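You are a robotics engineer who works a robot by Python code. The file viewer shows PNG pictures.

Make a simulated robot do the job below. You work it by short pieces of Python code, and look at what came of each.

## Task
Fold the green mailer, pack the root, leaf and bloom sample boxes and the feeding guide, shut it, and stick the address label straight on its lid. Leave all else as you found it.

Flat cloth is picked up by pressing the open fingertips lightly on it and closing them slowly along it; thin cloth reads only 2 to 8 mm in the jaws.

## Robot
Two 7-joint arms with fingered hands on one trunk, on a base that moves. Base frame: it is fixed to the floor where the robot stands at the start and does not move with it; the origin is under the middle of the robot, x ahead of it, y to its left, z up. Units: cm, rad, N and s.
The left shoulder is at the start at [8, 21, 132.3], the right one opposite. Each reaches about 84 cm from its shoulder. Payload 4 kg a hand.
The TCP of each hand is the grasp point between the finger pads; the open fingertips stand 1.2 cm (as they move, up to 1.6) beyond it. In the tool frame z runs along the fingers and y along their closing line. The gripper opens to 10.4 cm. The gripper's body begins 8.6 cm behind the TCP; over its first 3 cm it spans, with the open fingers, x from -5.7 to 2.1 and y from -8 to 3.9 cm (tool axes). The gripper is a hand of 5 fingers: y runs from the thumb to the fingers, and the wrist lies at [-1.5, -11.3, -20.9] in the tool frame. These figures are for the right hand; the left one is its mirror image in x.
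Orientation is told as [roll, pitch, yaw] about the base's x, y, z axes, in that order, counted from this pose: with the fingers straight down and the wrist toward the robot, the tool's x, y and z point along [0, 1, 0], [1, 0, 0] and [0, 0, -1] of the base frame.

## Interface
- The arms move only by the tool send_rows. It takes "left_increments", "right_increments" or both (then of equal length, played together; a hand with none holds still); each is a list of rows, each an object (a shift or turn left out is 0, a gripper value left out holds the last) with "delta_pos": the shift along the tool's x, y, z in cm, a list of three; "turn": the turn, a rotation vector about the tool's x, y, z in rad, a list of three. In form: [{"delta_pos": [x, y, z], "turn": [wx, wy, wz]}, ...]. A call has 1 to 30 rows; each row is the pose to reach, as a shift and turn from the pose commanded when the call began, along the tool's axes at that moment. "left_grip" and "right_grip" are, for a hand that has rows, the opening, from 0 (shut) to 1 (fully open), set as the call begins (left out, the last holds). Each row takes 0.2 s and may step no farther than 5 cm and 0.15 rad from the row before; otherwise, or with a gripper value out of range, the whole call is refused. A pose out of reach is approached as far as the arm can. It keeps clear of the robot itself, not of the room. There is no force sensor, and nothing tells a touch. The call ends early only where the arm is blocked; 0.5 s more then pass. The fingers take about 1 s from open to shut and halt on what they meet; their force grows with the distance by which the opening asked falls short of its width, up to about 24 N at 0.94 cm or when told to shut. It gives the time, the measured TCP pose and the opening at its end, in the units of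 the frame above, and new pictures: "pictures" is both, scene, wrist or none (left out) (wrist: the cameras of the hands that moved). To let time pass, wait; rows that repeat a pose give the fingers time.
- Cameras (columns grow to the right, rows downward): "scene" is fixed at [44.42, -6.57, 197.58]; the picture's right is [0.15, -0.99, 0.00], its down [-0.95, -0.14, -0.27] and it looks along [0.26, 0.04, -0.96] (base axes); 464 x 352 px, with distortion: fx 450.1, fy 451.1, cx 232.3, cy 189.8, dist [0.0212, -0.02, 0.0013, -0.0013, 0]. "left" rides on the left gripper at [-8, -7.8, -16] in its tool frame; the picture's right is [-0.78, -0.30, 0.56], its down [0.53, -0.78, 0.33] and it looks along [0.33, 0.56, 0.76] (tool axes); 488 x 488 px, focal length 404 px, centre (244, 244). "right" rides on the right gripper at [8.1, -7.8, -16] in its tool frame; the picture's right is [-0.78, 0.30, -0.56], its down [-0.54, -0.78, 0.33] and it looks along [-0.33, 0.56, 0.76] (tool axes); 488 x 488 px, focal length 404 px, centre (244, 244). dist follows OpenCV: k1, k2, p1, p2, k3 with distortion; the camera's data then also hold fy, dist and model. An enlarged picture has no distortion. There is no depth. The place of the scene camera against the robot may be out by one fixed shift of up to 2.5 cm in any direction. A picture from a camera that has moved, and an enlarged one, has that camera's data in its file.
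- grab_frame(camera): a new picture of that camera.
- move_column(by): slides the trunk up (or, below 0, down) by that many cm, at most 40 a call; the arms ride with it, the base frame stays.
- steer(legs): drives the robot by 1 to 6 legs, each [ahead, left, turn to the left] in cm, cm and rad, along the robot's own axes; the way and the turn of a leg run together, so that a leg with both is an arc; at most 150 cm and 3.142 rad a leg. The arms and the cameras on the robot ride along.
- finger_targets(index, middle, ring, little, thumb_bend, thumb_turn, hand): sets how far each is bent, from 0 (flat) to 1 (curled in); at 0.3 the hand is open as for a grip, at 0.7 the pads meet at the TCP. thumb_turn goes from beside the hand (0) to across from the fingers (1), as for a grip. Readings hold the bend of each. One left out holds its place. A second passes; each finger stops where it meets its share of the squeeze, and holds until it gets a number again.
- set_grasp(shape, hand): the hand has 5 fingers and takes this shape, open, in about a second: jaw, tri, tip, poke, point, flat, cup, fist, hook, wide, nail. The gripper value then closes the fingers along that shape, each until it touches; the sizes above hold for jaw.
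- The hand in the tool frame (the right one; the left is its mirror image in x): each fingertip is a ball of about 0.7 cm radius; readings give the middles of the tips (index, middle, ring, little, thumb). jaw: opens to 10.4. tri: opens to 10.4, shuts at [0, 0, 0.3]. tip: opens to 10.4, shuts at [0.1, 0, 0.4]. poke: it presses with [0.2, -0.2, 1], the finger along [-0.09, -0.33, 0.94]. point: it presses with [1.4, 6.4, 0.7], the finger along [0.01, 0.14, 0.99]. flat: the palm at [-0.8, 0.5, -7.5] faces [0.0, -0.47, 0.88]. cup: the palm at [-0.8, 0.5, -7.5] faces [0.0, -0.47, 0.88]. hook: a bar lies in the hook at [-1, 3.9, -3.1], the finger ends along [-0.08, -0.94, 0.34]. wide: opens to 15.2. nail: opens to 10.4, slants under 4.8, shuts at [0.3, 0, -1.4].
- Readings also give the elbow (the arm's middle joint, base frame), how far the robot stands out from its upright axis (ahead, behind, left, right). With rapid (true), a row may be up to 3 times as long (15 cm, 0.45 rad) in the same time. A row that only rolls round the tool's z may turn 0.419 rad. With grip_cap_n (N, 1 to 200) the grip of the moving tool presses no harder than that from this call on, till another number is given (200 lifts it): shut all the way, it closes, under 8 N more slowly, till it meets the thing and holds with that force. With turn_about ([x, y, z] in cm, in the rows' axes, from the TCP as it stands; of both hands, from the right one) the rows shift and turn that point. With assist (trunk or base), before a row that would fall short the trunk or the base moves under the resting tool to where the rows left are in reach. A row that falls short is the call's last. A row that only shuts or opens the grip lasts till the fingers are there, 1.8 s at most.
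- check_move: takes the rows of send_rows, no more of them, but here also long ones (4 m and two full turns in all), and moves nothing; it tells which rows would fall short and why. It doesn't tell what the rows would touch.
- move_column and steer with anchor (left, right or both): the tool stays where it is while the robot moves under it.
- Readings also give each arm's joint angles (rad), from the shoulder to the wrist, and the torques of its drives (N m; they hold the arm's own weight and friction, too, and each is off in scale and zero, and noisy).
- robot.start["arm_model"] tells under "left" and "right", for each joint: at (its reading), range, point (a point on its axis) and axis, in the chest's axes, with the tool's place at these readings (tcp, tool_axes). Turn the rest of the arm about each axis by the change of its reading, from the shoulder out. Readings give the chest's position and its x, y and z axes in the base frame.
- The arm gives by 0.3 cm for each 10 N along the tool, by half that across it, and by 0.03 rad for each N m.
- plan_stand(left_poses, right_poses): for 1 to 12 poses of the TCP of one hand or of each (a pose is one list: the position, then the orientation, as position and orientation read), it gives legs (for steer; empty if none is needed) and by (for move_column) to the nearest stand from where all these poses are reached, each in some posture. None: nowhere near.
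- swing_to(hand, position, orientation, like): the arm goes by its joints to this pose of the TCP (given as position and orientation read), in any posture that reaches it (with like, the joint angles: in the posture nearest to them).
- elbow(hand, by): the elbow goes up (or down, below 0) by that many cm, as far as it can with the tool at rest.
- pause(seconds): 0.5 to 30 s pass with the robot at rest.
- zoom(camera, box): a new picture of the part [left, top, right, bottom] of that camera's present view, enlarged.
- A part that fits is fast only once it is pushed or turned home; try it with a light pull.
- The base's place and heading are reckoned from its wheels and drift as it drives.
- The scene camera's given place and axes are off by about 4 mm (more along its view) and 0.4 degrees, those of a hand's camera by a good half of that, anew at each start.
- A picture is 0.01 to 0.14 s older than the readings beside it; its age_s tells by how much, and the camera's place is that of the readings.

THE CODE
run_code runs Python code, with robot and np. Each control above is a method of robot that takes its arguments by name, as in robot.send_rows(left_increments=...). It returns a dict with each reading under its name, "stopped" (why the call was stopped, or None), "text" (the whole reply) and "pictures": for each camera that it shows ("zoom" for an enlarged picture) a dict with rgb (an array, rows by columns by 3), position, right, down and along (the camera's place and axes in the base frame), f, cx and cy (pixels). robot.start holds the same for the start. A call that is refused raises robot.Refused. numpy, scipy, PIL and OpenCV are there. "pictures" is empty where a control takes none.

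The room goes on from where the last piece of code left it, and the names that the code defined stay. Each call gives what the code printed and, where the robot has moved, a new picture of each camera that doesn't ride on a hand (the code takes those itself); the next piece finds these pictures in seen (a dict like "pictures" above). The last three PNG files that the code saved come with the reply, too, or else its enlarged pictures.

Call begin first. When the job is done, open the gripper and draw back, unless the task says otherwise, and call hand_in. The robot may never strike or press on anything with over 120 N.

Request:
begin()

```text
The code runs in /workdir/runs/start0.
clock: 0.0
left_position: [44.26, 21.23, 110.83]
left_orientation: [-0.001, 0.003, 0.0]
left_finger_gap: 10.35
left_shape: jaw
left_bend: [0.3, 0.3, 0.3, 0.3, 0.3, 0.97]
left_fingertips: [[-0.68, 5.84, 0.23], [1.08, 5.88, 0.34], [2.8, 6.02, 0.0], [4.3, 5.73, -1.94], [-0.04, -5.9, 0.19]]
left_joint angles: [0.089, 0.473, -0.021, 2.164, 0.054, -1.99, -0.028]
left_joint torques: [-0.21, 8.21, 0.12, 3.21, 0.01, 0.95, 0.0]
left_elbow: [19.93, 22.01, 104.71]
right_position: [47.29, -19.0, 113.35]
right_orientation: [0.002, 0.0, -0.002]
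right_finger_gap: 10.39
right_shape: jaw
right_bend: [0.3, 0.3, 0.3, 0.3, 0.3, 0.97]
right_fingertips: [[0.62, 5.75, 0.28], [-1.1, 5.91, 0.46], [-2.77, 5.97, -0.03], [-4.28, 5.75, -1.87], [0.02, -5.92, 0.19]]
right_joint angles: [0.23, 0.642, -0.29, 2.051, 0.148, -2.014, 0.175]
right_joint torques: [0.49, 12.55, 1.07, 2.4, -0.06, 1.14, -0.11]
right_elbow: [24.27, -25.09, 106.92]
trunk travel left (down, up): [-69.8, 14.2]
robot x, y, heading: [-0.19, -0.19, -0.003]
stands out: [54.9, 27.0, 28.0, 30.6]
chest position: [0.29, -0.03, 132.35]
chest axes: [[1.0, 0.0, -0.0023], [0.0, 1.0, 0.0], [0.0023, 0.0, 1.0]]
at 0 s; pictures: scene
```

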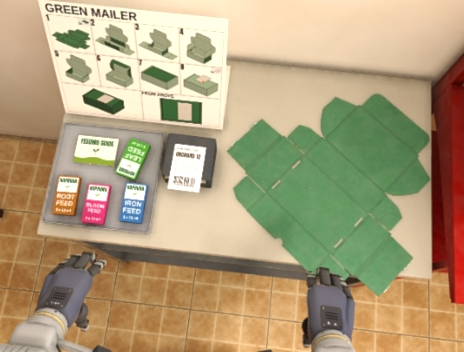

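```python
from PIL import Image
import json
print({k:(v if k!='pictures' else list(v.keys())) for k,v in robot.start.items() if k!='text'})
def save(p,name):
    Image.fromarray(np.asarray(p['rgb']).astype(np.uint8)).save(name)
for nm,b in [('a',[30,0,240,135]),('b',[35,115,225,240]),('c',[220,80,440,305])]:
    r=robot.zoom(camera='scene',box=b)
    p=r['pictures']['zoom']; save(p,nm+'.png'); print(p['rgb'].shape,{k:v for k,v in p.items() if k!='rgb'})
```

```text
{'stopped': None, 'clock': 0.0, 'left_position': [44.26, 21.23, 110.83], 'left_orientation': [-0.001, 0.003, 0.0], 'left_finger_gap': 10.35, 'left_shape': 'jaw', 'left_bend': [0.3, 0.3, 0.3, 0.3, 0.3, 0.97], 'left_fingertips': [[-0.68, 5.84, 0.23], [1.08, 5.88, 0.34], [2.8, 6.02, 0.0], [4.3, 5.73, -1.94], [-0.04, -5.9, 0.19]], 'left_joint angles': [0.089, 0.473, -0.021, 2.164, 0.054, -1.99, -0.028], 'left_joint torques': [-0.21, 8.21, 0.12, 3.21, 0.01, 0.95, 0.0], 'left_elbow': [19.93, 22.01, 104.71], 'right_position': [47.29, -19.0, 113.35], 'right_orientation': [0.002, 0.0, -0.002], 'right_finger_gap': 10.39, 'right_shape': 'jaw', 'right_bend': [0.3, 0.3, 0.3, 0.3, 0.3, 0.97], 'right_fingertips': [[0.62, 5.75, 0.28], [-1.1, 5.91, 0.46], [-2.77, 5.97, -0.03], [-4.28, 5.75, -1.87], [0.02, -5.92, 0.19]], 'right_joint angles': [0.23, 0.642, -0.29, 2.051, 0.148, -2.014, 0.175], 'right_joint torques': [0.49, 12.55, 1.07, 2.4, -0.06, 1.14, -0.11], 'right_elbow': [24.27, -25.09, 106.92], 'trunk travel left (down, up)': [-69.8, 14.2], 'robot x, y, heading': [-0.19, -0.19, -0.003], 'stands out': [54.9, 27.0, 28.0, 30.6], 'chest position': [0.29, -0.03, 132.35], 'chest axes': [[1.0, 0.0, -0.0023], [0.0, 1.0, 0.0], [0.0023, 0.0, 1.0]], 'pictures': ['scene', 'right', 'left'], 'arm_model': {'left': {'at': [0.08849, 0.47229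, -0.02042, 2.16456, 0.05463, -1.99002, -0.02827], 'range': [[-1.8675, 1.8675], [-1.15192, 2.16421], [-2.56563, 2.56563], [0.03491, 2.56563], [-2.86234, 2.86234], [-2.00713, 2.00713], [-3.00197, 3.00197]], 'point': [[7.67, 21.0, 7.03], [7.69, 21.0, 0.03], [11.79, 21.37, -7.98], [19.57, 22.09, -27.57], [22.44, 22.21, -18.19], [32.25, 22.74, -0.32], [36.49, 22.74, -5.89]], 'axis': [[-0.0023, 0.0, 1.0], [0.0884, -0.9961, 0.0002], [-0.4552, -0.0402, 0.8895], [0.0703, -0.9975, -0.0091], [-0.481, -0.0259, -0.8764], [0.0225, -0.9996, 0.0171], [-0.6048, 0.0, 0.7964]], 'slides': [False, False, False, False, False, False, False], 'tcp': [43.68, 21.24, -21.2], 'tool_axes': [[0.0001, 1.0, 0.0], [1.0, -0.0001, 0.0037], [0.0037, 0.0, -1.0]]}, 'right': {'at': [0.22969, 0.64298, -0.2906, 2.05006, 0.14888, -2.01394, 0.17506], 'range': [[-1.8675, 1.8675], [-1.15192, 2.16421], [-2.56563, 2.56563], [0.03491, 2.56563], [-2.86234, 2.86234], [-2.00713, 2.00713], [-3.00197, 3.00197]], 'point': [[7.67, -21.0, 7.03], [7.69, -21.0, 0.03], [12.96, -22.22, -7.16], [23.64, -25.3, -25.09], [26.17, -23.66, -15.76], [35.33, -20.49, 2.19], [39.56, -20.48, -3.39]], 'axis': [[0.0023, 0.0, -1.0], [-0.2276, -0.9738, -0.0005], [0.5857, -0.1365, -0.7989], [0.0048, -0.9851, 0.1718], [0.4491, 0.1556, 0.8798], [0.1372, -0.985, 0.1042], [0.605, 0.0, -0.7962]], 'slides': [False, False, False, False, False, False, False], 'tcp': [46.76, -18.98, -18.69], 'tool_axes': [[0.0014, 1.0, 0.0011], [1.0, -0.0014, 0.004], [0.004, 0.0011, -1.0]]}}}
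(354, 464, 3) {'position': array([ 44.42,  -6.57, 197.58]), 'right': array([ 0.1451, -0.9894,  0.    ]), 'down': array([-0.9536, -0.1399, -0.2667]), 'along': array([ 0.2639,  0.0387, -0.9638]), 'f': 999.0, 'cx': 446.7, 'cy': 422.3, 'age_s': 0.086}
(354, 464, 3) {'position': array([ 44.42,  -6.57, 197.58]), 'right': array([ 0.1451, -0.9894,  0.    ]), 'down': array([-0.9536, -0.1399, -0.2667]), 'along': array([ 0.2639,  0.0387, -0.9638]), 'f': 1104.5, 'cx': 481.7, 'cy': 207.3, 'age_s': 0.086}
(354, 464, 3) {'position': array([ 44.42,  -6.57, 197.58]), 'right': array([ 0.1451, -0.9894,  0.    ]), 'down': array([-0.9536, -0.1399, -0.2667]), 'along': array([ 0.2639,  0.0387, -0.9638]), 'f': 711.5, 'cx': 77.7, 'cy': 173.0, 'age_s': 0.086}
at 0 s; pictures: a.png, b.png, c.png
```

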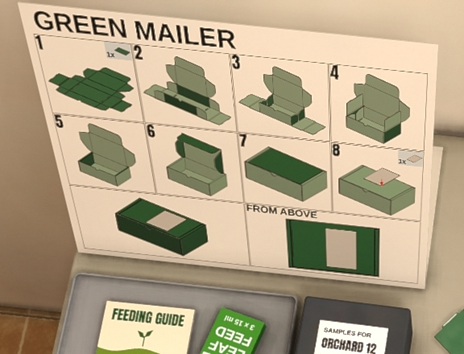

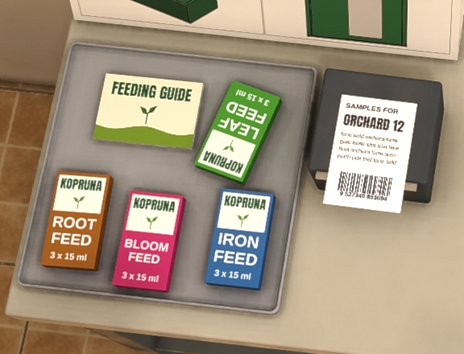

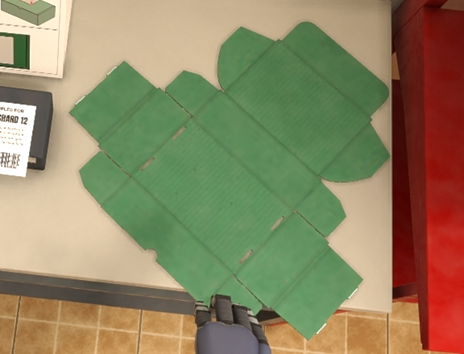

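```python
def zs(b,nm,cam='scene',up=2):
    r=robot.zoom(camera=cam,box=b)
    p=r['pictures']['zoom']
    im=Image.fromarray(np.asarray(p['rgb']).astype(np.uint8))
    if up!=1: im=im.resize((im.width*up,im.height*up),Image.LANCZOS)
    im.save(nm+'.png'); return p
zs([42,12,138,85],'a');zs([132,18,228,90],'b');zs([70,70,220,135],'c')
```

```text
at 0 s; pictures: a.png, b.png, c.png
```

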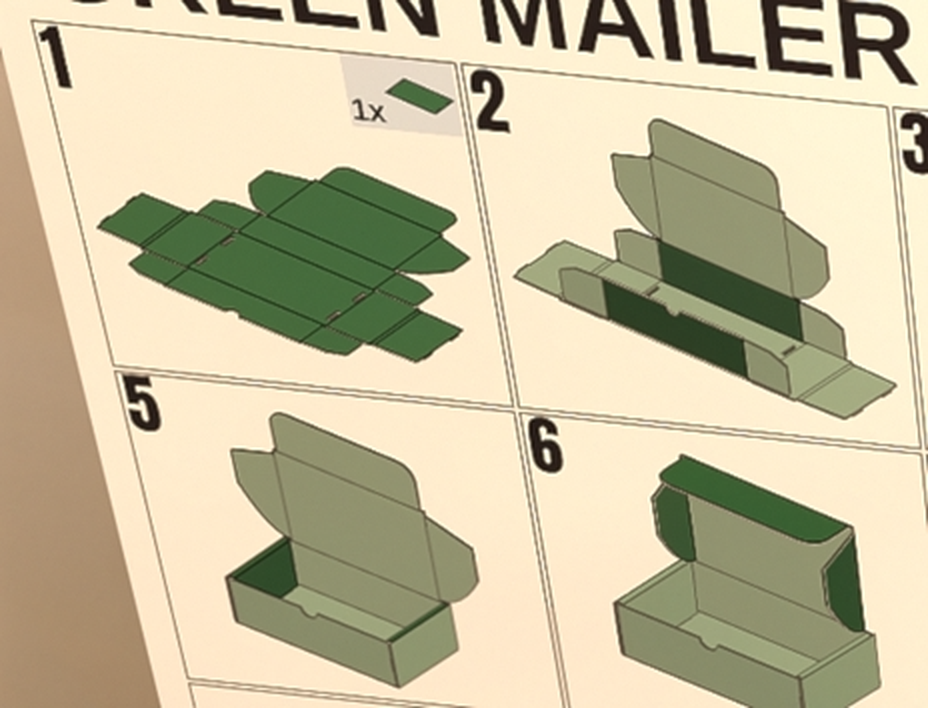

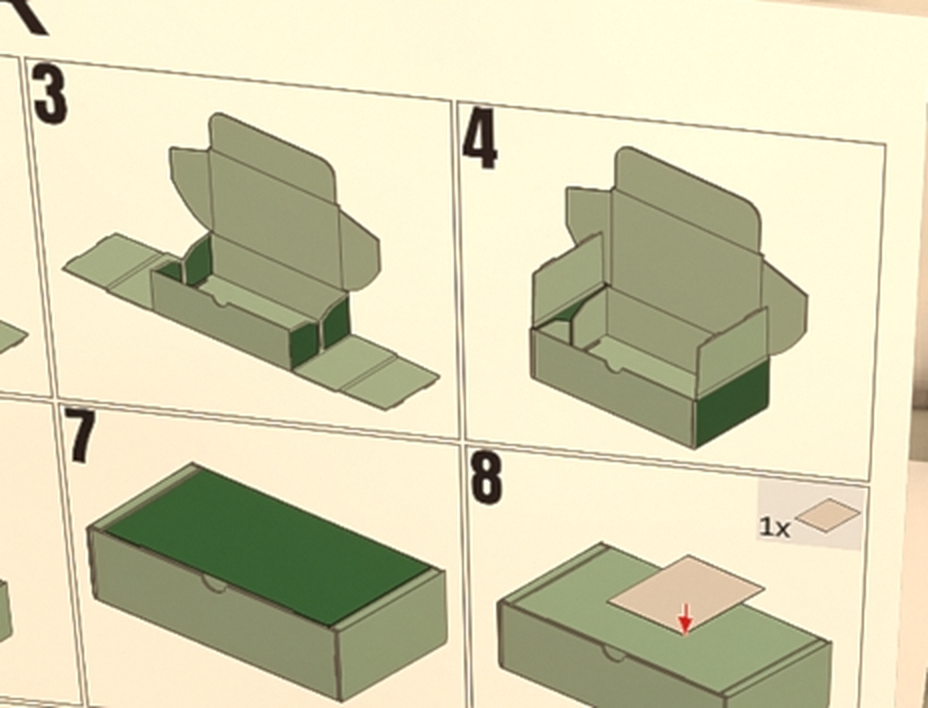

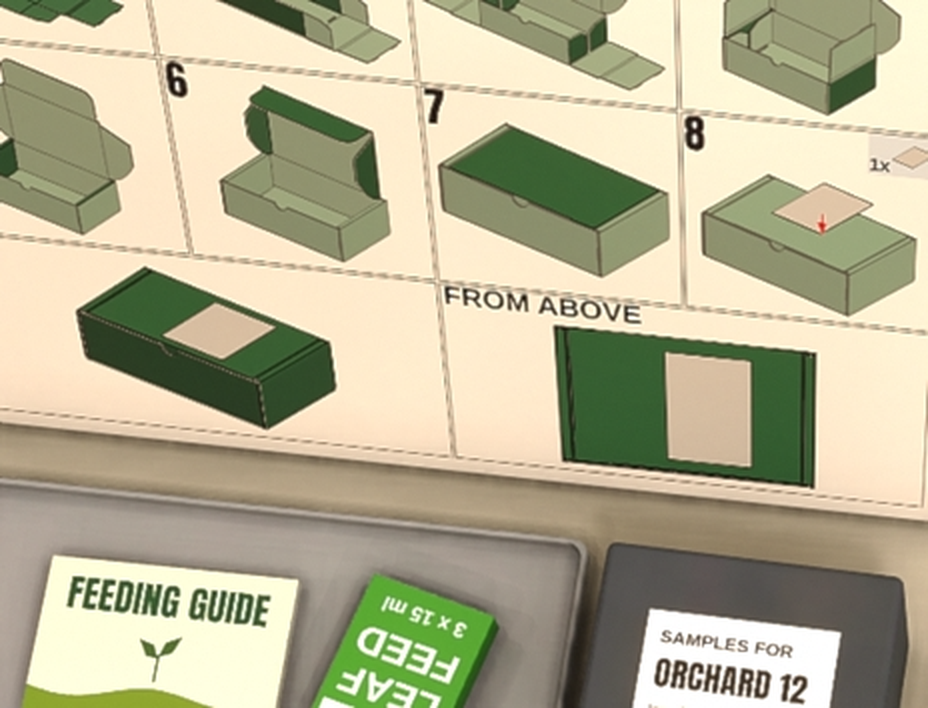

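```python
def sv(p,nm,up=2):
    im=Image.fromarray(np.asarray(p['rgb']).astype(np.uint8))
    if up!=1: im=im.resize((int(im.width*up),int(im.height*up)),Image.LANCZOS)
    im.save(nm+'.png')
P={}
for c in ['left','right','scene']:
    r=robot.grab_frame(camera=c); P[c]=r['pictures'][c]; sv(P[c],c); print({k:v for k,v in P[c].items() if k!='rgb'})
```

```text
{'position': array([ 36.33,  13.36, 126.9 ]), 'right': array([-0.2957, -0.7766, -0.5562]), 'down': array([-0.778 ,  0.5337, -0.3315]), 'along': array([ 0.5543,  0.3347, -0.7621]), 'f': 404.4, 'cx': 244.0, 'cy': 244.0, 'age_s': 0.028}
{'position': array([ 39.56, -10.99, 129.39]), 'right': array([ 0.2954, -0.7779,  0.5547]), 'down': array([-0.7774, -0.5332, -0.3338]), 'along': array([ 0.5554, -0.3326, -0.7622]), 'f': 404.4, 'cx': 244.0, 'cy': 244.0, 'age_s': 0.022}
{'position': array([ 44.42,  -6.57, 197.58]), 'right': array([ 0.1451, -0.9894,  0.    ]), 'down': array([-0.9536, -0.1399, -0.2667]), 'along': array([ 0.2639,  0.0387, -0.9638]), 'f': 450.1, 'cx': 232.3, 'cy': 189.8, 'fy': 451.1, 'dist': array([ 0.0212, -0.02  ,  0.0013, -0.0013,  0.    ]), 'model': 'radial', 'age_s': 0.086}
at 0 s; pictures: left.png, right.png, scene.png
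```

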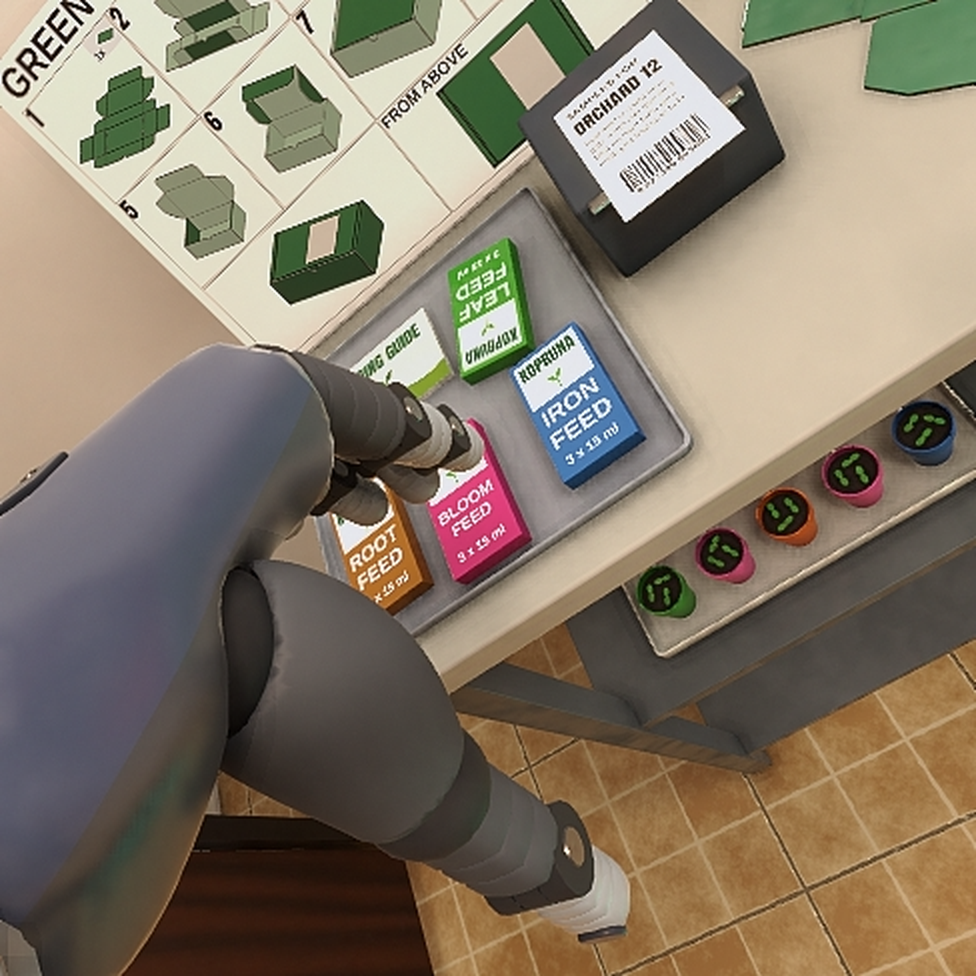

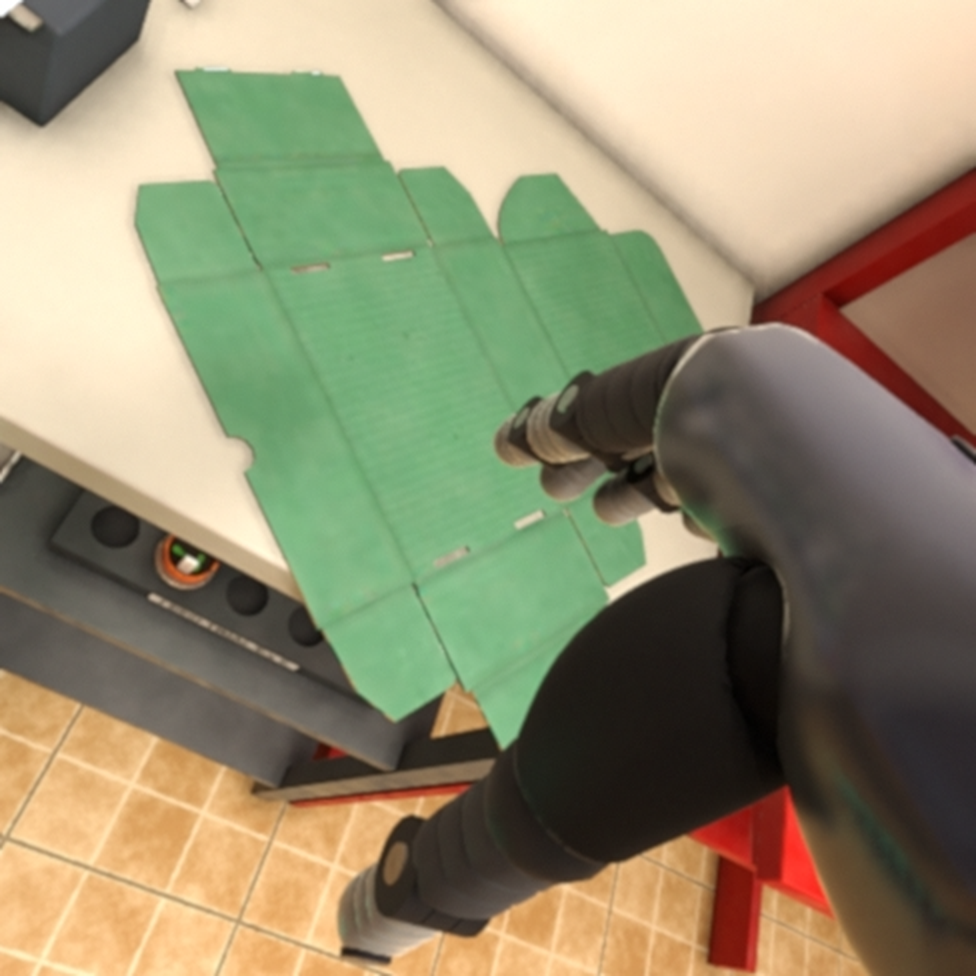

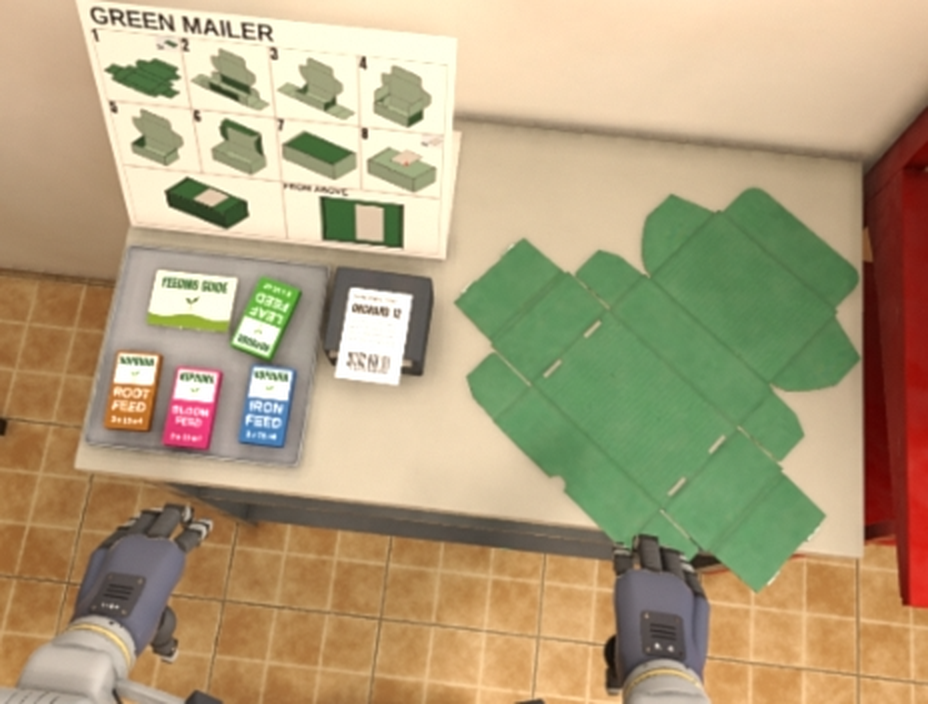

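```python
import cv2
from scipy.spatial.transform import Rotation as Rot
from scipy.optimize import least_squares
np.set_printoptions(precision=2,suppress=True,linewidth=160)
R0=np.array([[0,1,0],[1,0,0],[0,0,-1.]]).T
def o2R(o): return Rot.from_euler('xyz',o).as_matrix()@R0
def R2o(R): return Rot.from_matrix(R@R0.T).as_euler('xyz')
SOFF=np.zeros(3)
def campos(p): 
    return np.array(p['position'],float)+(SOFF if p['position'][2]>190 else 0)
def ray(p,u,v):
    f=p['f']; fy=p.get('fy',f)
    if 'dist' in p and p['dist'] is not None:
        K=np.array([[f,0,p['cx']],[0,fy,p['cy']],[0,0,1]])
        x,y=cv2.undistortPoints(np.array([[[u,v]]],float),K,np.array(p['dist']))[0,0]
    else: x,y=(u-p['cx'])/f,(v-p['cy'])/fy
    d=x*np.array(p['right'])+y*np.array(p['down'])+np.array(p['along'])
    return campos(p),d/np.linalg.norm(d)
def proj(p,X):
    X=np.atleast_2d(X)-campos(p)
    c=np.stack([X@p['right'],X@p['down'],X@p['along']],1)
    x=c[:,0]/c[:,2]; y=c[:,1]/c[:,2]
    if 'dist' in p and p['dist'] is not None:
        k1,k2,p1,p2,k3=p['dist']; r2=x*x+y*y; s=1+k1*r2+k2*r2**2+k3*r2**3
        x,y=x*s+2*p1*x*y+p2*(r2+2*x*x), y*s+p1*(r2+2*y*y)+2*p2*x*y
    return np.stack([x*p['f']+p['cx'],y*p.get('fy',p['f'])+p['cy']],1)
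def onz(p,u,v,z):
    o,d=ray(p,u,v); return o+d*(z-o[2])/d[2]
def tri(obs):
    A=np.zeros((3,3));b=np.zeros(3);rs=[]
    for p,u,v in obs:
        o,d=ray(p,u,v); M=np.eye(3)-np.outer(d,d); A+=M;b+=M@o; rs.append((M,o))
    X=np.linalg.solve(A,b); return X,[round(float(np.linalg.norm(M@(X-o))),2) for M,o in rs]
L,Rr,S=P['left'],P['right'],P['scene']
print(tri([(L,743/2,46/2),(Rr,88,35)]))
print(tri([(L,786/2,157/2),(Rr,42/2,125/2)]))
print(tri([(L,865/2,88/2),(Rr,139/2,186/2)]))
for a,b in [((176,70),(455,301)),((340,75),(525,238)),((311,268),(552,370)),((398,257),(592,328)),((451,556),(676,488)),((529,518),(717,444))]:
    print(tri([(Rr,a[0]/2,a[1]/2),(S,b[0]/2,b[1]/2)]))
```

```text
(array([85.45,  2.25, 85.31]), [0.25, 0.25])
(array([74.61,  4.92, 85.6 ]), [0.25, 0.25])
(array([75.59, -0.84, 85.13]), [0.17, 0.17])
(array([85.03,  1.37, 86.32]), [0.72, 0.72])
(array([95.3 , -6.59, 86.5 ]), [0.69, 0.69])
(array([ 77.71, -12.48,  86.4 ]), [0.55, 0.55])
(array([ 84.52, -17.13,  85.42]), [0.48, 0.48])
(array([ 65.36, -29.99,  84.95]), [0.4, 0.4])
(array([ 71.75, -34.75,  84.8 ]), [0.38, 0.38])
at 0 s; pictures: none, as the robot has not moved
```

```python
from PIL import ImageDraw
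def ortho(p,x0,x1,y0,y1,z,s=10,nm=None,grid=5,marks=None):
    # image: up = +x, left = +y
    H=int((x1-x0)*s);W=int((y1-y0)*s)
    xs=x1-(np.arange(H)+.5)/s; ys=y1-(np.arange(W)+.5)/s
    X,Y=np.meshgrid(xs,ys,indexing='ij')
    uv=proj(p,np.stack([X.ravel(),Y.ravel(),np.full(X.size,z)],1)).reshape(H,W,2).astype(np.float32)
    im=cv2.remap(np.asarray(p['rgb']).astype(np.uint8),uv[...,0]-.5,uv[...,1]-.5,cv2.INTER_CUBIC)
    I=Image.fromarray(im); d=ImageDraw.Draw(I,'RGBA')
    if grid:
        for x in np.arange(np.ceil(x0/grid)*grid,x1,grid):
            d.line([(0,(x1-x)*s),(W,(x1-x)*s)],fill=(0,0,255,50)); d.text((2,(x1-x)*s-10),f'{x:g}',fill=(0,0,160,255))
        for y in np.arange(np.ceil(y0/grid)*grid,y1,grid):
            d.line([((y1-y)*s,0),((y1-y)*s,H)],fill=(0,0,255,50)); d.text(((y1-y)*s+2,2),f'{y:g}',fill=(0,0,160,255))
    if nm: I.save(nm+'.png')
    return I
z1=robot.zoom(camera='scene',box=[220,80,440,305])['pictures']['zoom']
ortho(z1,50,120,-60,10,85.2,14,'a')
ortho(S,50,125,-62,50,85,9,'b')
ortho(Rr,50,120,-60,10,85.2,14,'c')
```

```text
at 0 s; pictures: a.png, b.png, c.png
```

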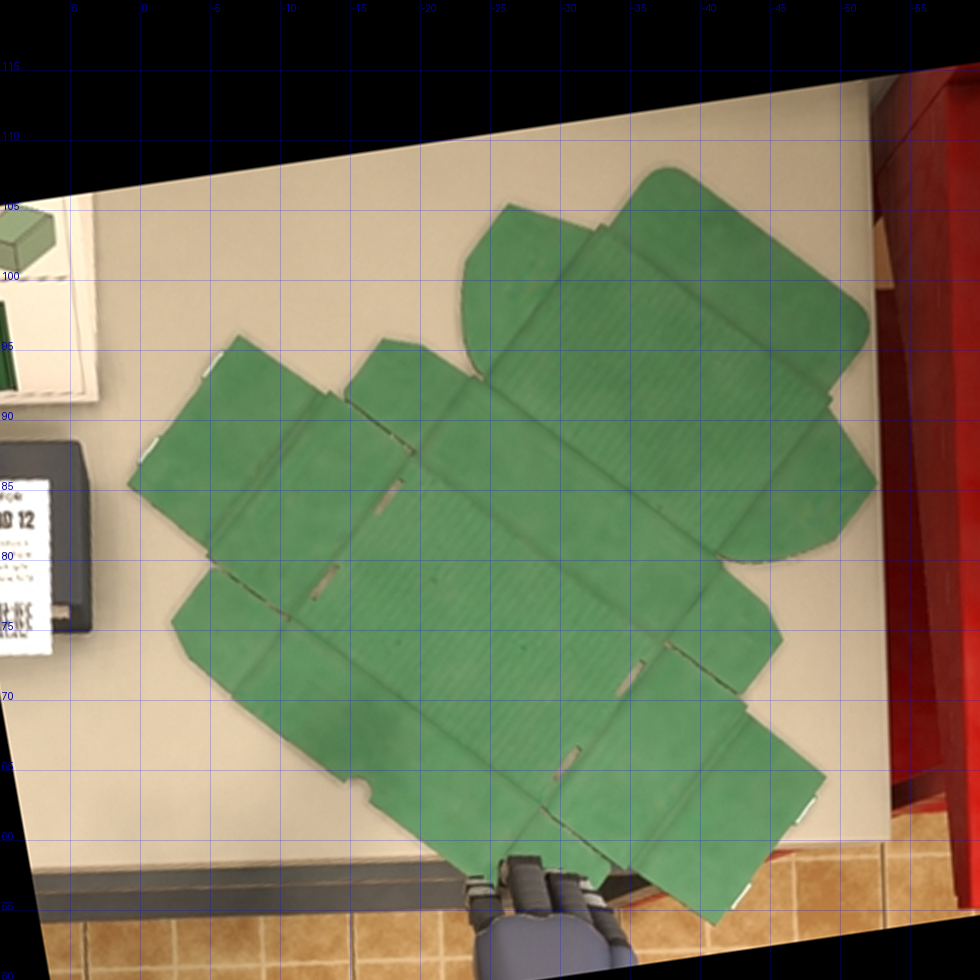

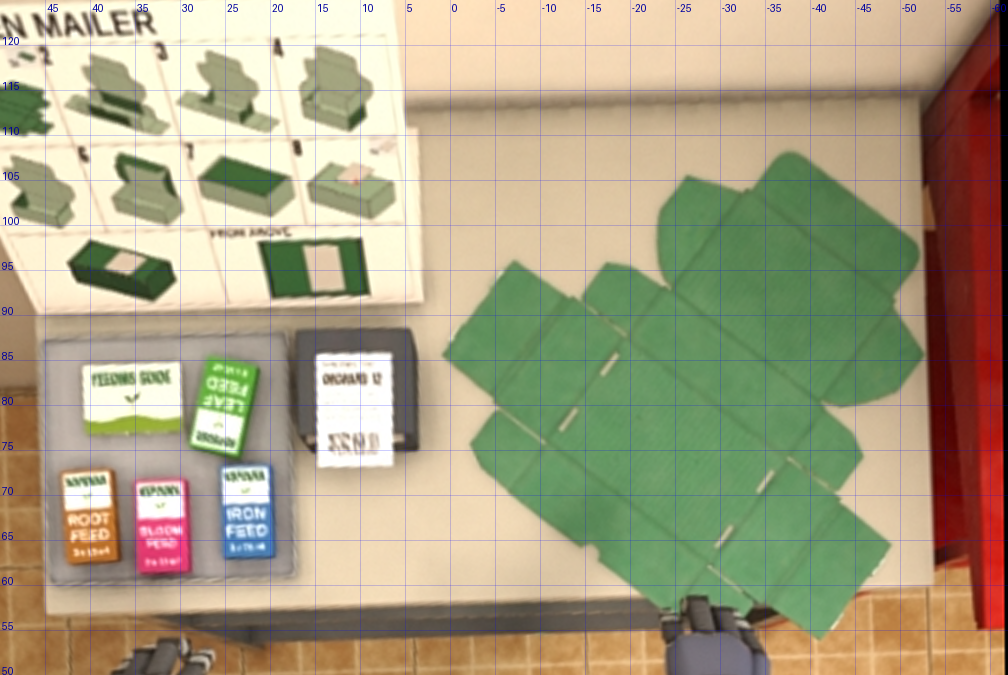

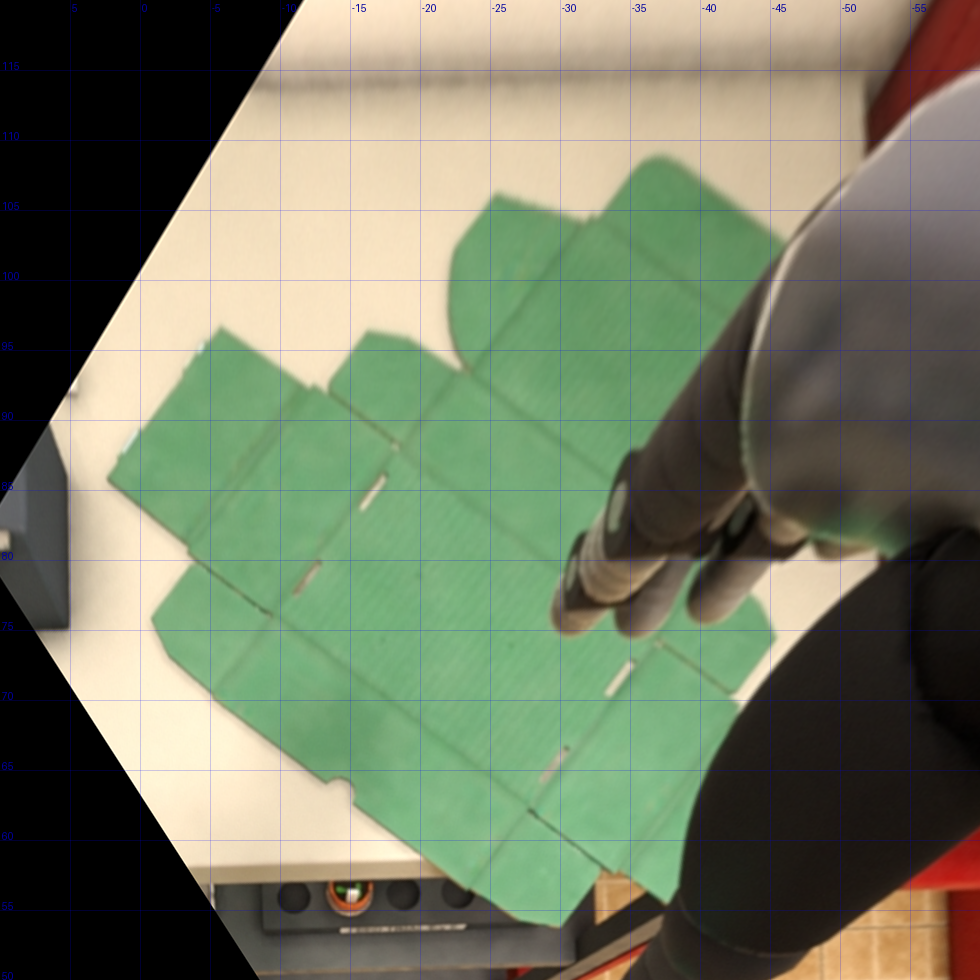

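```python
ST={'r':robot.start}
CMD={}
def upd(r):
    if 'left_position' in r: ST['r']=r
    return r
def meas(h): 
    r=ST['r']; return np.array(r[h+'_position'],float),o2R(r[h+'_orientation'])
def sync(h=None):
    for k in ([h] if h else ['left','right']): CMD[k]=meas(k)
sync()
def tips(h):
    p,R=meas(h); return p+np.array(ST['r'][h+'_fingertips'])@R.T
def interp(a,b,t):
    rv=Rot.from_matrix(a[1].T@b[1]).as_rotvec()
    return (a[0]+(b[0]-a[0])*t, a[1]@Rot.from_rotvec(rv*t).as_matrix())
def nsteps(a,b,v,w):
    return max(1,int(np.ceil(max(np.linalg.norm(b[0]-a[0])/v,Rot.from_matrix(a[1].T@b[1]).magnitude()/w)-1e-9)))
def torows(base,poses):
    return [{'delta_pos':[float(x) for x in base[1].T@(p-base[0])],'turn':[float(x) for x in Rot.from_matrix(base[1].T@R).as_rotvec()]} for p,R in poses]
def status(hs=('left','right')):
    r=ST['r']
    for h in hs:
        p,R=meas(h); print(h,'p',p,'o',np.array(r[h+'_orientation']),'err',p-CMD[h][0],'ang %.3f'%Rot.from_matrix(R.T@CMD[h][1]).magnitude(),'gap',r[h+'_finger_gap'],'q',np.array(r[h+'_joint angles']))
def play(paths,grips={},**kw):
    # paths: hand -> list of poses (dense)
    n=max(len(v) for v in paths.values())
    paths={h:v+[v[-1]]*(n-len(v)) for h,v in paths.items()}
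    i=0
    while i<n:
        a=dict(kw)
        for h,v in paths.items():
            a[h+'_increments']=torows(CMD[h],v[i:i+30])
            if i==0 and grips.get(h) is not None: a[h+'_grip']=grips[h]
        r=upd(robot.send_rows(**a))
        if r['stopped']:
            print('STOPPED',r['stopped']); print(r['text'][:600])
            for h in paths: sync(h)
            return False
        for h,v in paths.items(): CMD[h]=v[min(i+29,n-1)]
        i+=30
    return True
def dense(h,wps,v=3,w=0.12):
    cur=CMD[h]; out=[]
    for wp in wps:
        if not isinstance(wp,tuple): wp=(wp,None)
        p=cur[0] if wp[0] is None else np.array(wp[0],float); R=cur[1] if wp[1] is None else np.array(wp[1],float)
        if R.shape==(3,): R=o2R(R)
        n=nsteps(cur,(p,R),v,w)
        out+=[interp(cur,(p,R),(k+1)/n) for k in range(n)]; cur=(p,R)
    return out
def go(h,p=None,R=None,v=3,w=0.12,grip=None,**kw):
    return play({h:dense(h,[(p,R)],v,w)},{h:grip},**kw)
def gow(h,wps,v=3,w=0.12,grip=None,**kw):
    return play({h:dense(h,wps,v,w)},{h:grip},**kw)
def rel(h,d,**kw): return go(h,CMD[h][0]+np.array(d,float),**kw)
def chk(h,wps):
    d=dense(h,wps,15,0.45)
    if len(d)>30: d=dense(h,wps,100,1.5)
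    r=robot.check_move(**{h+'_increments':torows(CMD[h],d)}); return r['text']
def pic(c,nm=None,up=2):
    p=robot.grab_frame(camera=c)['pictures'][c]; P[c]=p
    if nm!='': sv(p,nm or c,up)
    return p
print(chk('right',[([50,-22,112],[-0.7,-0.3,0])]))
go('right',[48,-22,113],[-0.6,-0.3,0]); status()
pic('right')
```

```text
every row is in reach
right fingertips at the last pose, as now bent (base frame): [[55.6, -21.7, 113.2], [55.4, -23.1, 114.2], [55.0, -24.1, 115.6], [54.1, -24.0, 117.8], [44.3, -22.1, 110.2]]
left p [ 44.26  21.22 110.84] o [-0.  0.  0.] err [ 0.   -0.01  0.01] ang 0.000 gap 10.35 q [ 0.09  0.47 -0.02  2.16  0.05 -1.99 -0.03]
right p [ 48.04 -22.02 113.1 ] o [-0.6 -0.3 -0. ] err [ 0.04 -0.02  0.1 ] ang 0.002 gap 10.39 q [ 0.26  0.4  -0.74  2.12 -0.64 -1.71  0.08]
at 2 s; pictures: scene, right.png
```

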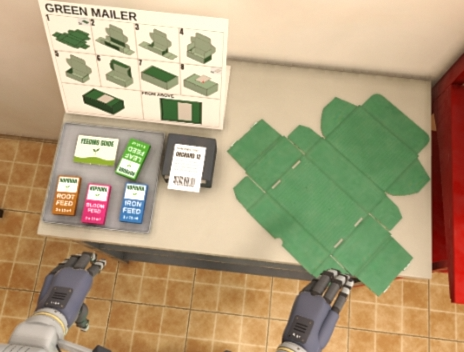

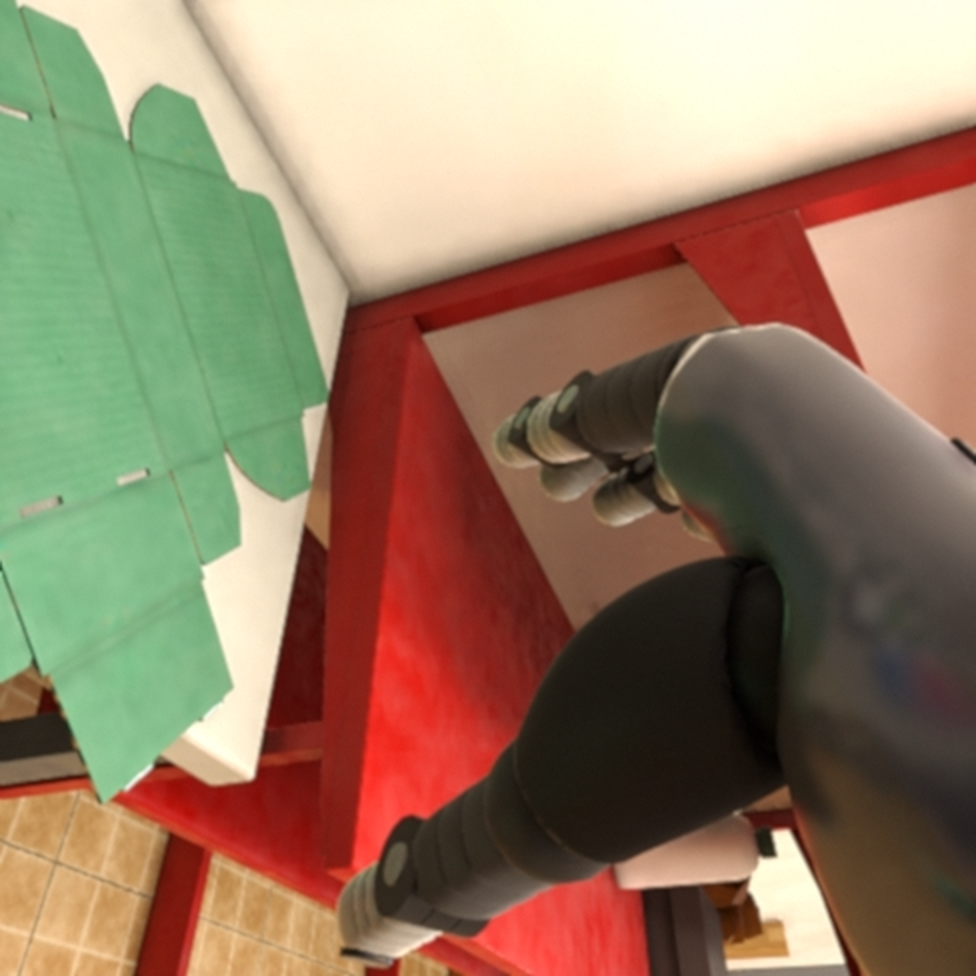

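```python
A1=P['right']
go('right',[42,-24,115],[-0.6,-0.3,-0.6]); status(['right'])
A2=pic('right','a')
go('right',[44,-24,128],[-0.6,-0.8,-0.5]); status(['right'])
A3=pic('right','b')
```

```text
right p [ 42.09 -24.06 115.11] o [-0.6 -0.3 -0.6] err [ 0.09 -0.06  0.11] ang 0.004 gap 10.37 q [-0.4   0.5  -0.13  1.95 -1.26 -2.02  0.14]
right p [ 43.97 -24.01 128.02] o [-0.6 -0.8 -0.5] err [-0.03 -0.01  0.02] ang 0.002 gap 10.37 q [-0.55  0.56 -0.09  2.05 -1.55 -1.65  0.14]
at 5 s; pictures: scene, a.png, b.png
```

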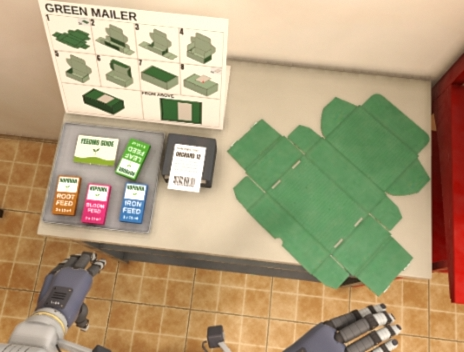

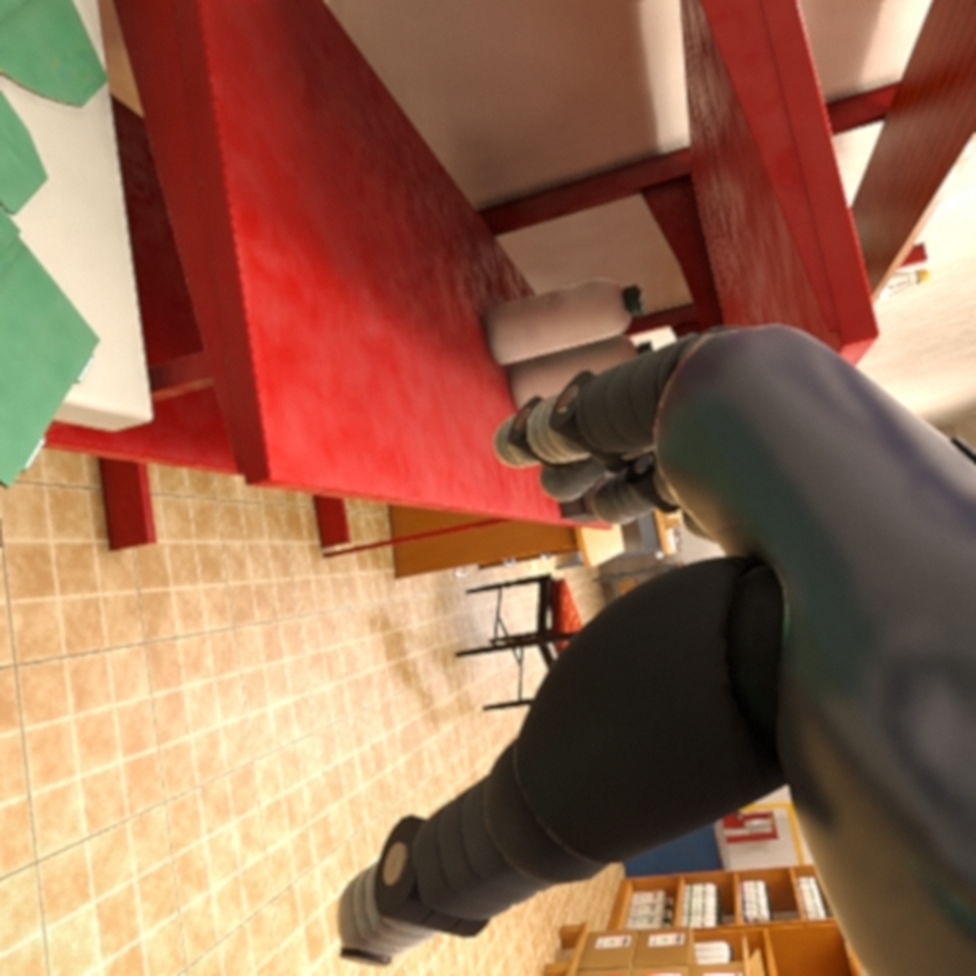

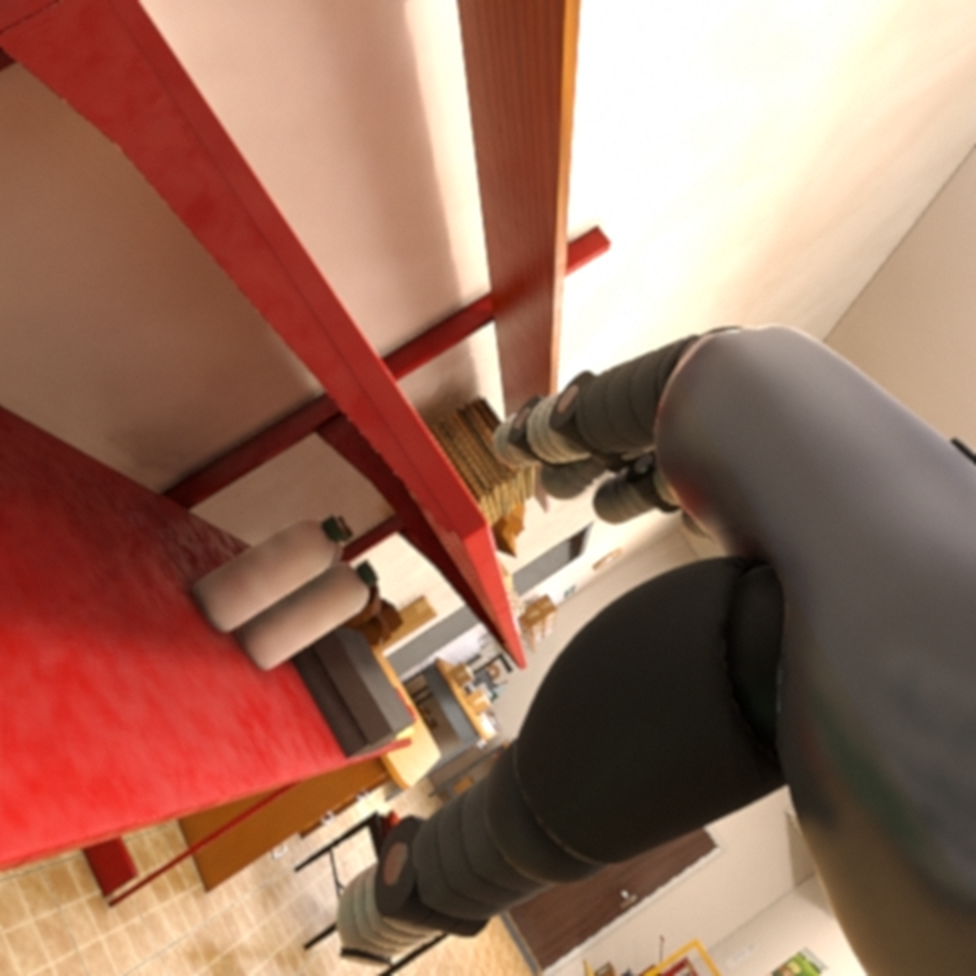

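```python
print(tri([(A1,355/2,868/2),(A2,268/2,481/2)]))
print(tri([(A2,877/2,333/2),(A3,487/2,525/2)]))
print(tri([(A1,255/2,778/2),(A2,152/2,419/2)]))
go('right',[46,-8,112],[0,0,0])
go('left',[40,16,118],[-0.9,0,0]); status()
pic('left','a')
```

```text
(array([ 53.49, -53.83,  93.53]), [0.12, 0.12])
(array([ 53.64, -53.51, 131.96]), [0.13, 0.13])
(array([ 59.29, -52.18,  86.15]), [0.0, 0.0])
left p [ 40.08  16.04 118.15] o [-0.9 -0.  -0. ] err [0.08 0.04 0.15] ang 0.004 gap 10.35 q [ 0.42  0.38  0.14  2.19  1.07 -1.93  0.51]
right p [ 46.25  -8.17 112.13] o [-0.  0.  0.] err [ 0.25 -0.17  0.13] ang 0.002 gap 10.37 q [-0.79  0.65  0.47  2.   -0.5  -1.9  -0.02]
at 11 s; pictures: scene, a.png
```

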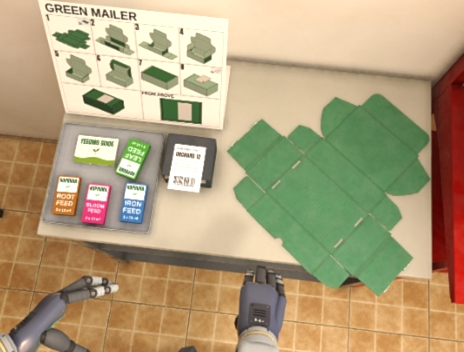

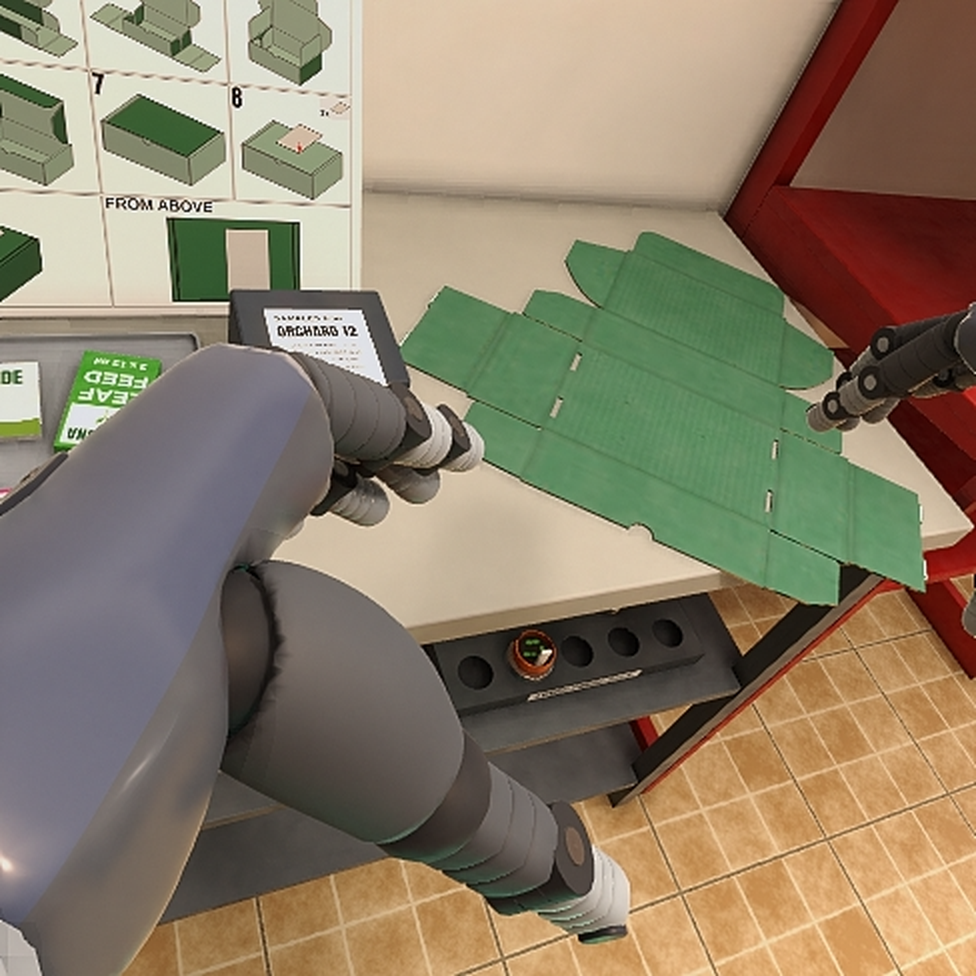

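```python
go('left',[42,16,112],[-1.1,0,-0.35])
go('right',[58,-12,112],[0,0,0]); status()
ims=[]
def crop(p,X,hw=150,s=500):
    u,v=proj(p,X)[0]
    im=Image.fromarray(np.asarray(p['rgb']).astype(np.uint8)).crop((int(u-hw),int(v-hw),int(u+hw),int(v+hw))).resize((s,s),Image.LANCZOS); return im
def sheet(ims,nm,cols=2):
    w,h=ims[0].size; rows=(len(ims)+cols-1)//cols
    I=Image.new('RGB',(w*cols,h*rows))
    for i,im in enumerate(ims): I.paste(im,((i%cols)*w,(i//cols)*h))
    I.save(nm+'.png')
pic('left','a')
```

```text
left p [ 41.77  15.98 112.04] o [-1.1  -0.   -0.35] err [-0.23 -0.02  0.04] ang 0.003 gap 10.35 q [ 0.41  0.37  0.14  1.72  1.28 -1.93  0.14]
right p [ 57.84 -11.85 112.28] o [-0.  0.  0.] err [-0.16  0.15  0.28] ang 0.002 gap 10.37 q [-0.56  0.87  0.52  1.6  -0.43 -1.68 -0.14]
at 14 s; pictures: scene, a.png
```

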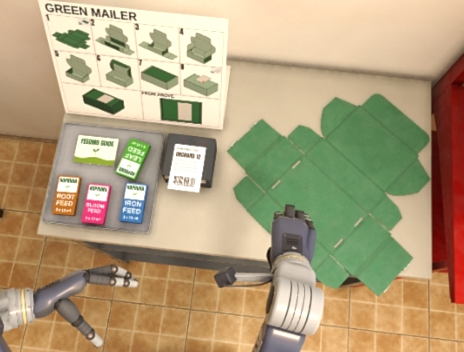

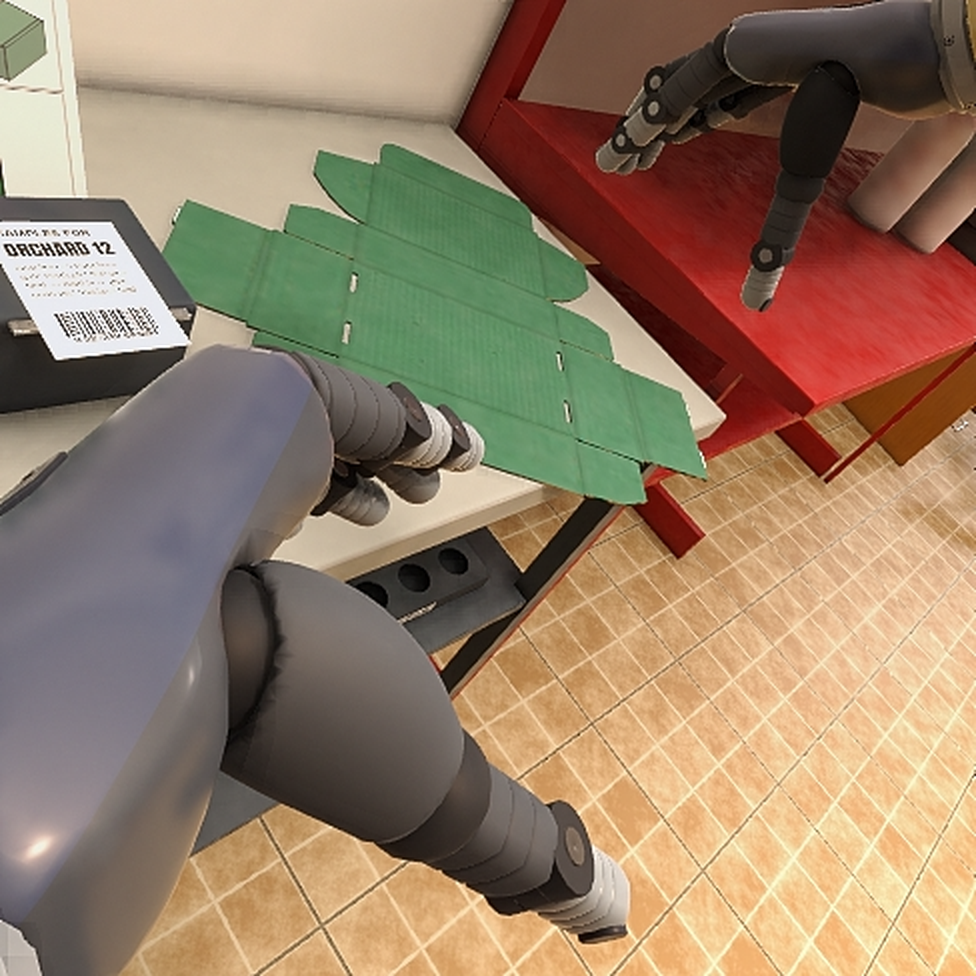

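```python
def planeview(p,O,ax,ay,a0,a1,b0,b1,s=20,grid=2):
    # image right = ax, image down = ay
    W=int((a1-a0)*s);H=int((b1-b0)*s)
    A,B=np.meshgrid(a0+(np.arange(W)+.5)/s,b0+(np.arange(H)+.5)/s)
    X=O+A.reshape(-1,1)*ax+B.reshape(-1,1)*ay
    uv=proj(p,X).reshape(H,W,2).astype(np.float32)
    im=cv2.remap(np.asarray(p['rgb']).astype(np.uint8),uv[...,0]-.5,uv[...,1]-.5,cv2.INTER_CUBIC)
    I=Image.fromarray(im); d=ImageDraw.Draw(I,'RGBA')
    if grid:
        for a in np.arange(np.ceil(a0/grid)*grid,a1,grid):
            d.line([((a-a0)*s,0),((a-a0)*s,H)],fill=(0,0,255,60)); d.text(((a-a0)*s+2,2),f'{a:g}',fill=(0,0,200,255))
        for b in np.arange(np.ceil(b0/grid)*grid,b1,grid):
            d.line([(0,(b-b0)*s),(W,(b-b0)*s)],fill=(0,0,255,60)); d.text((2,(b-b0)*s+1),f'{b:g}',fill=(0,0,200,255))
    return I
go('right',[62,-3,106],[0,0,0.5]); status()
print(P['left']['position'])
p=pic('left','a')
pp,RR=meas('right')
planeview(p,pp,-RR[:,1],RR[:,2],-12,12,-16,4,s=25).save('b.png')
```

```text
left p [ 41.8   15.99 112.03] o [-1.1  -0.   -0.35] err [-0.2  -0.01  0.03] ang 0.003 gap 10.35 q [ 0.41  0.37  0.14  1.72  1.28 -1.93  0.14]
right p [ 61.82  -2.91 105.97] o [-0.01  0.    0.5 ] err [-0.18  0.09 -0.03] ang 0.006 gap 10.37 q [-0.54  0.88  0.49  1.26 -0.13 -1.46 -0.44]
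[ 37.96  28.66 126.42]
at 16 s; pictures: scene, a.png, b.png
```

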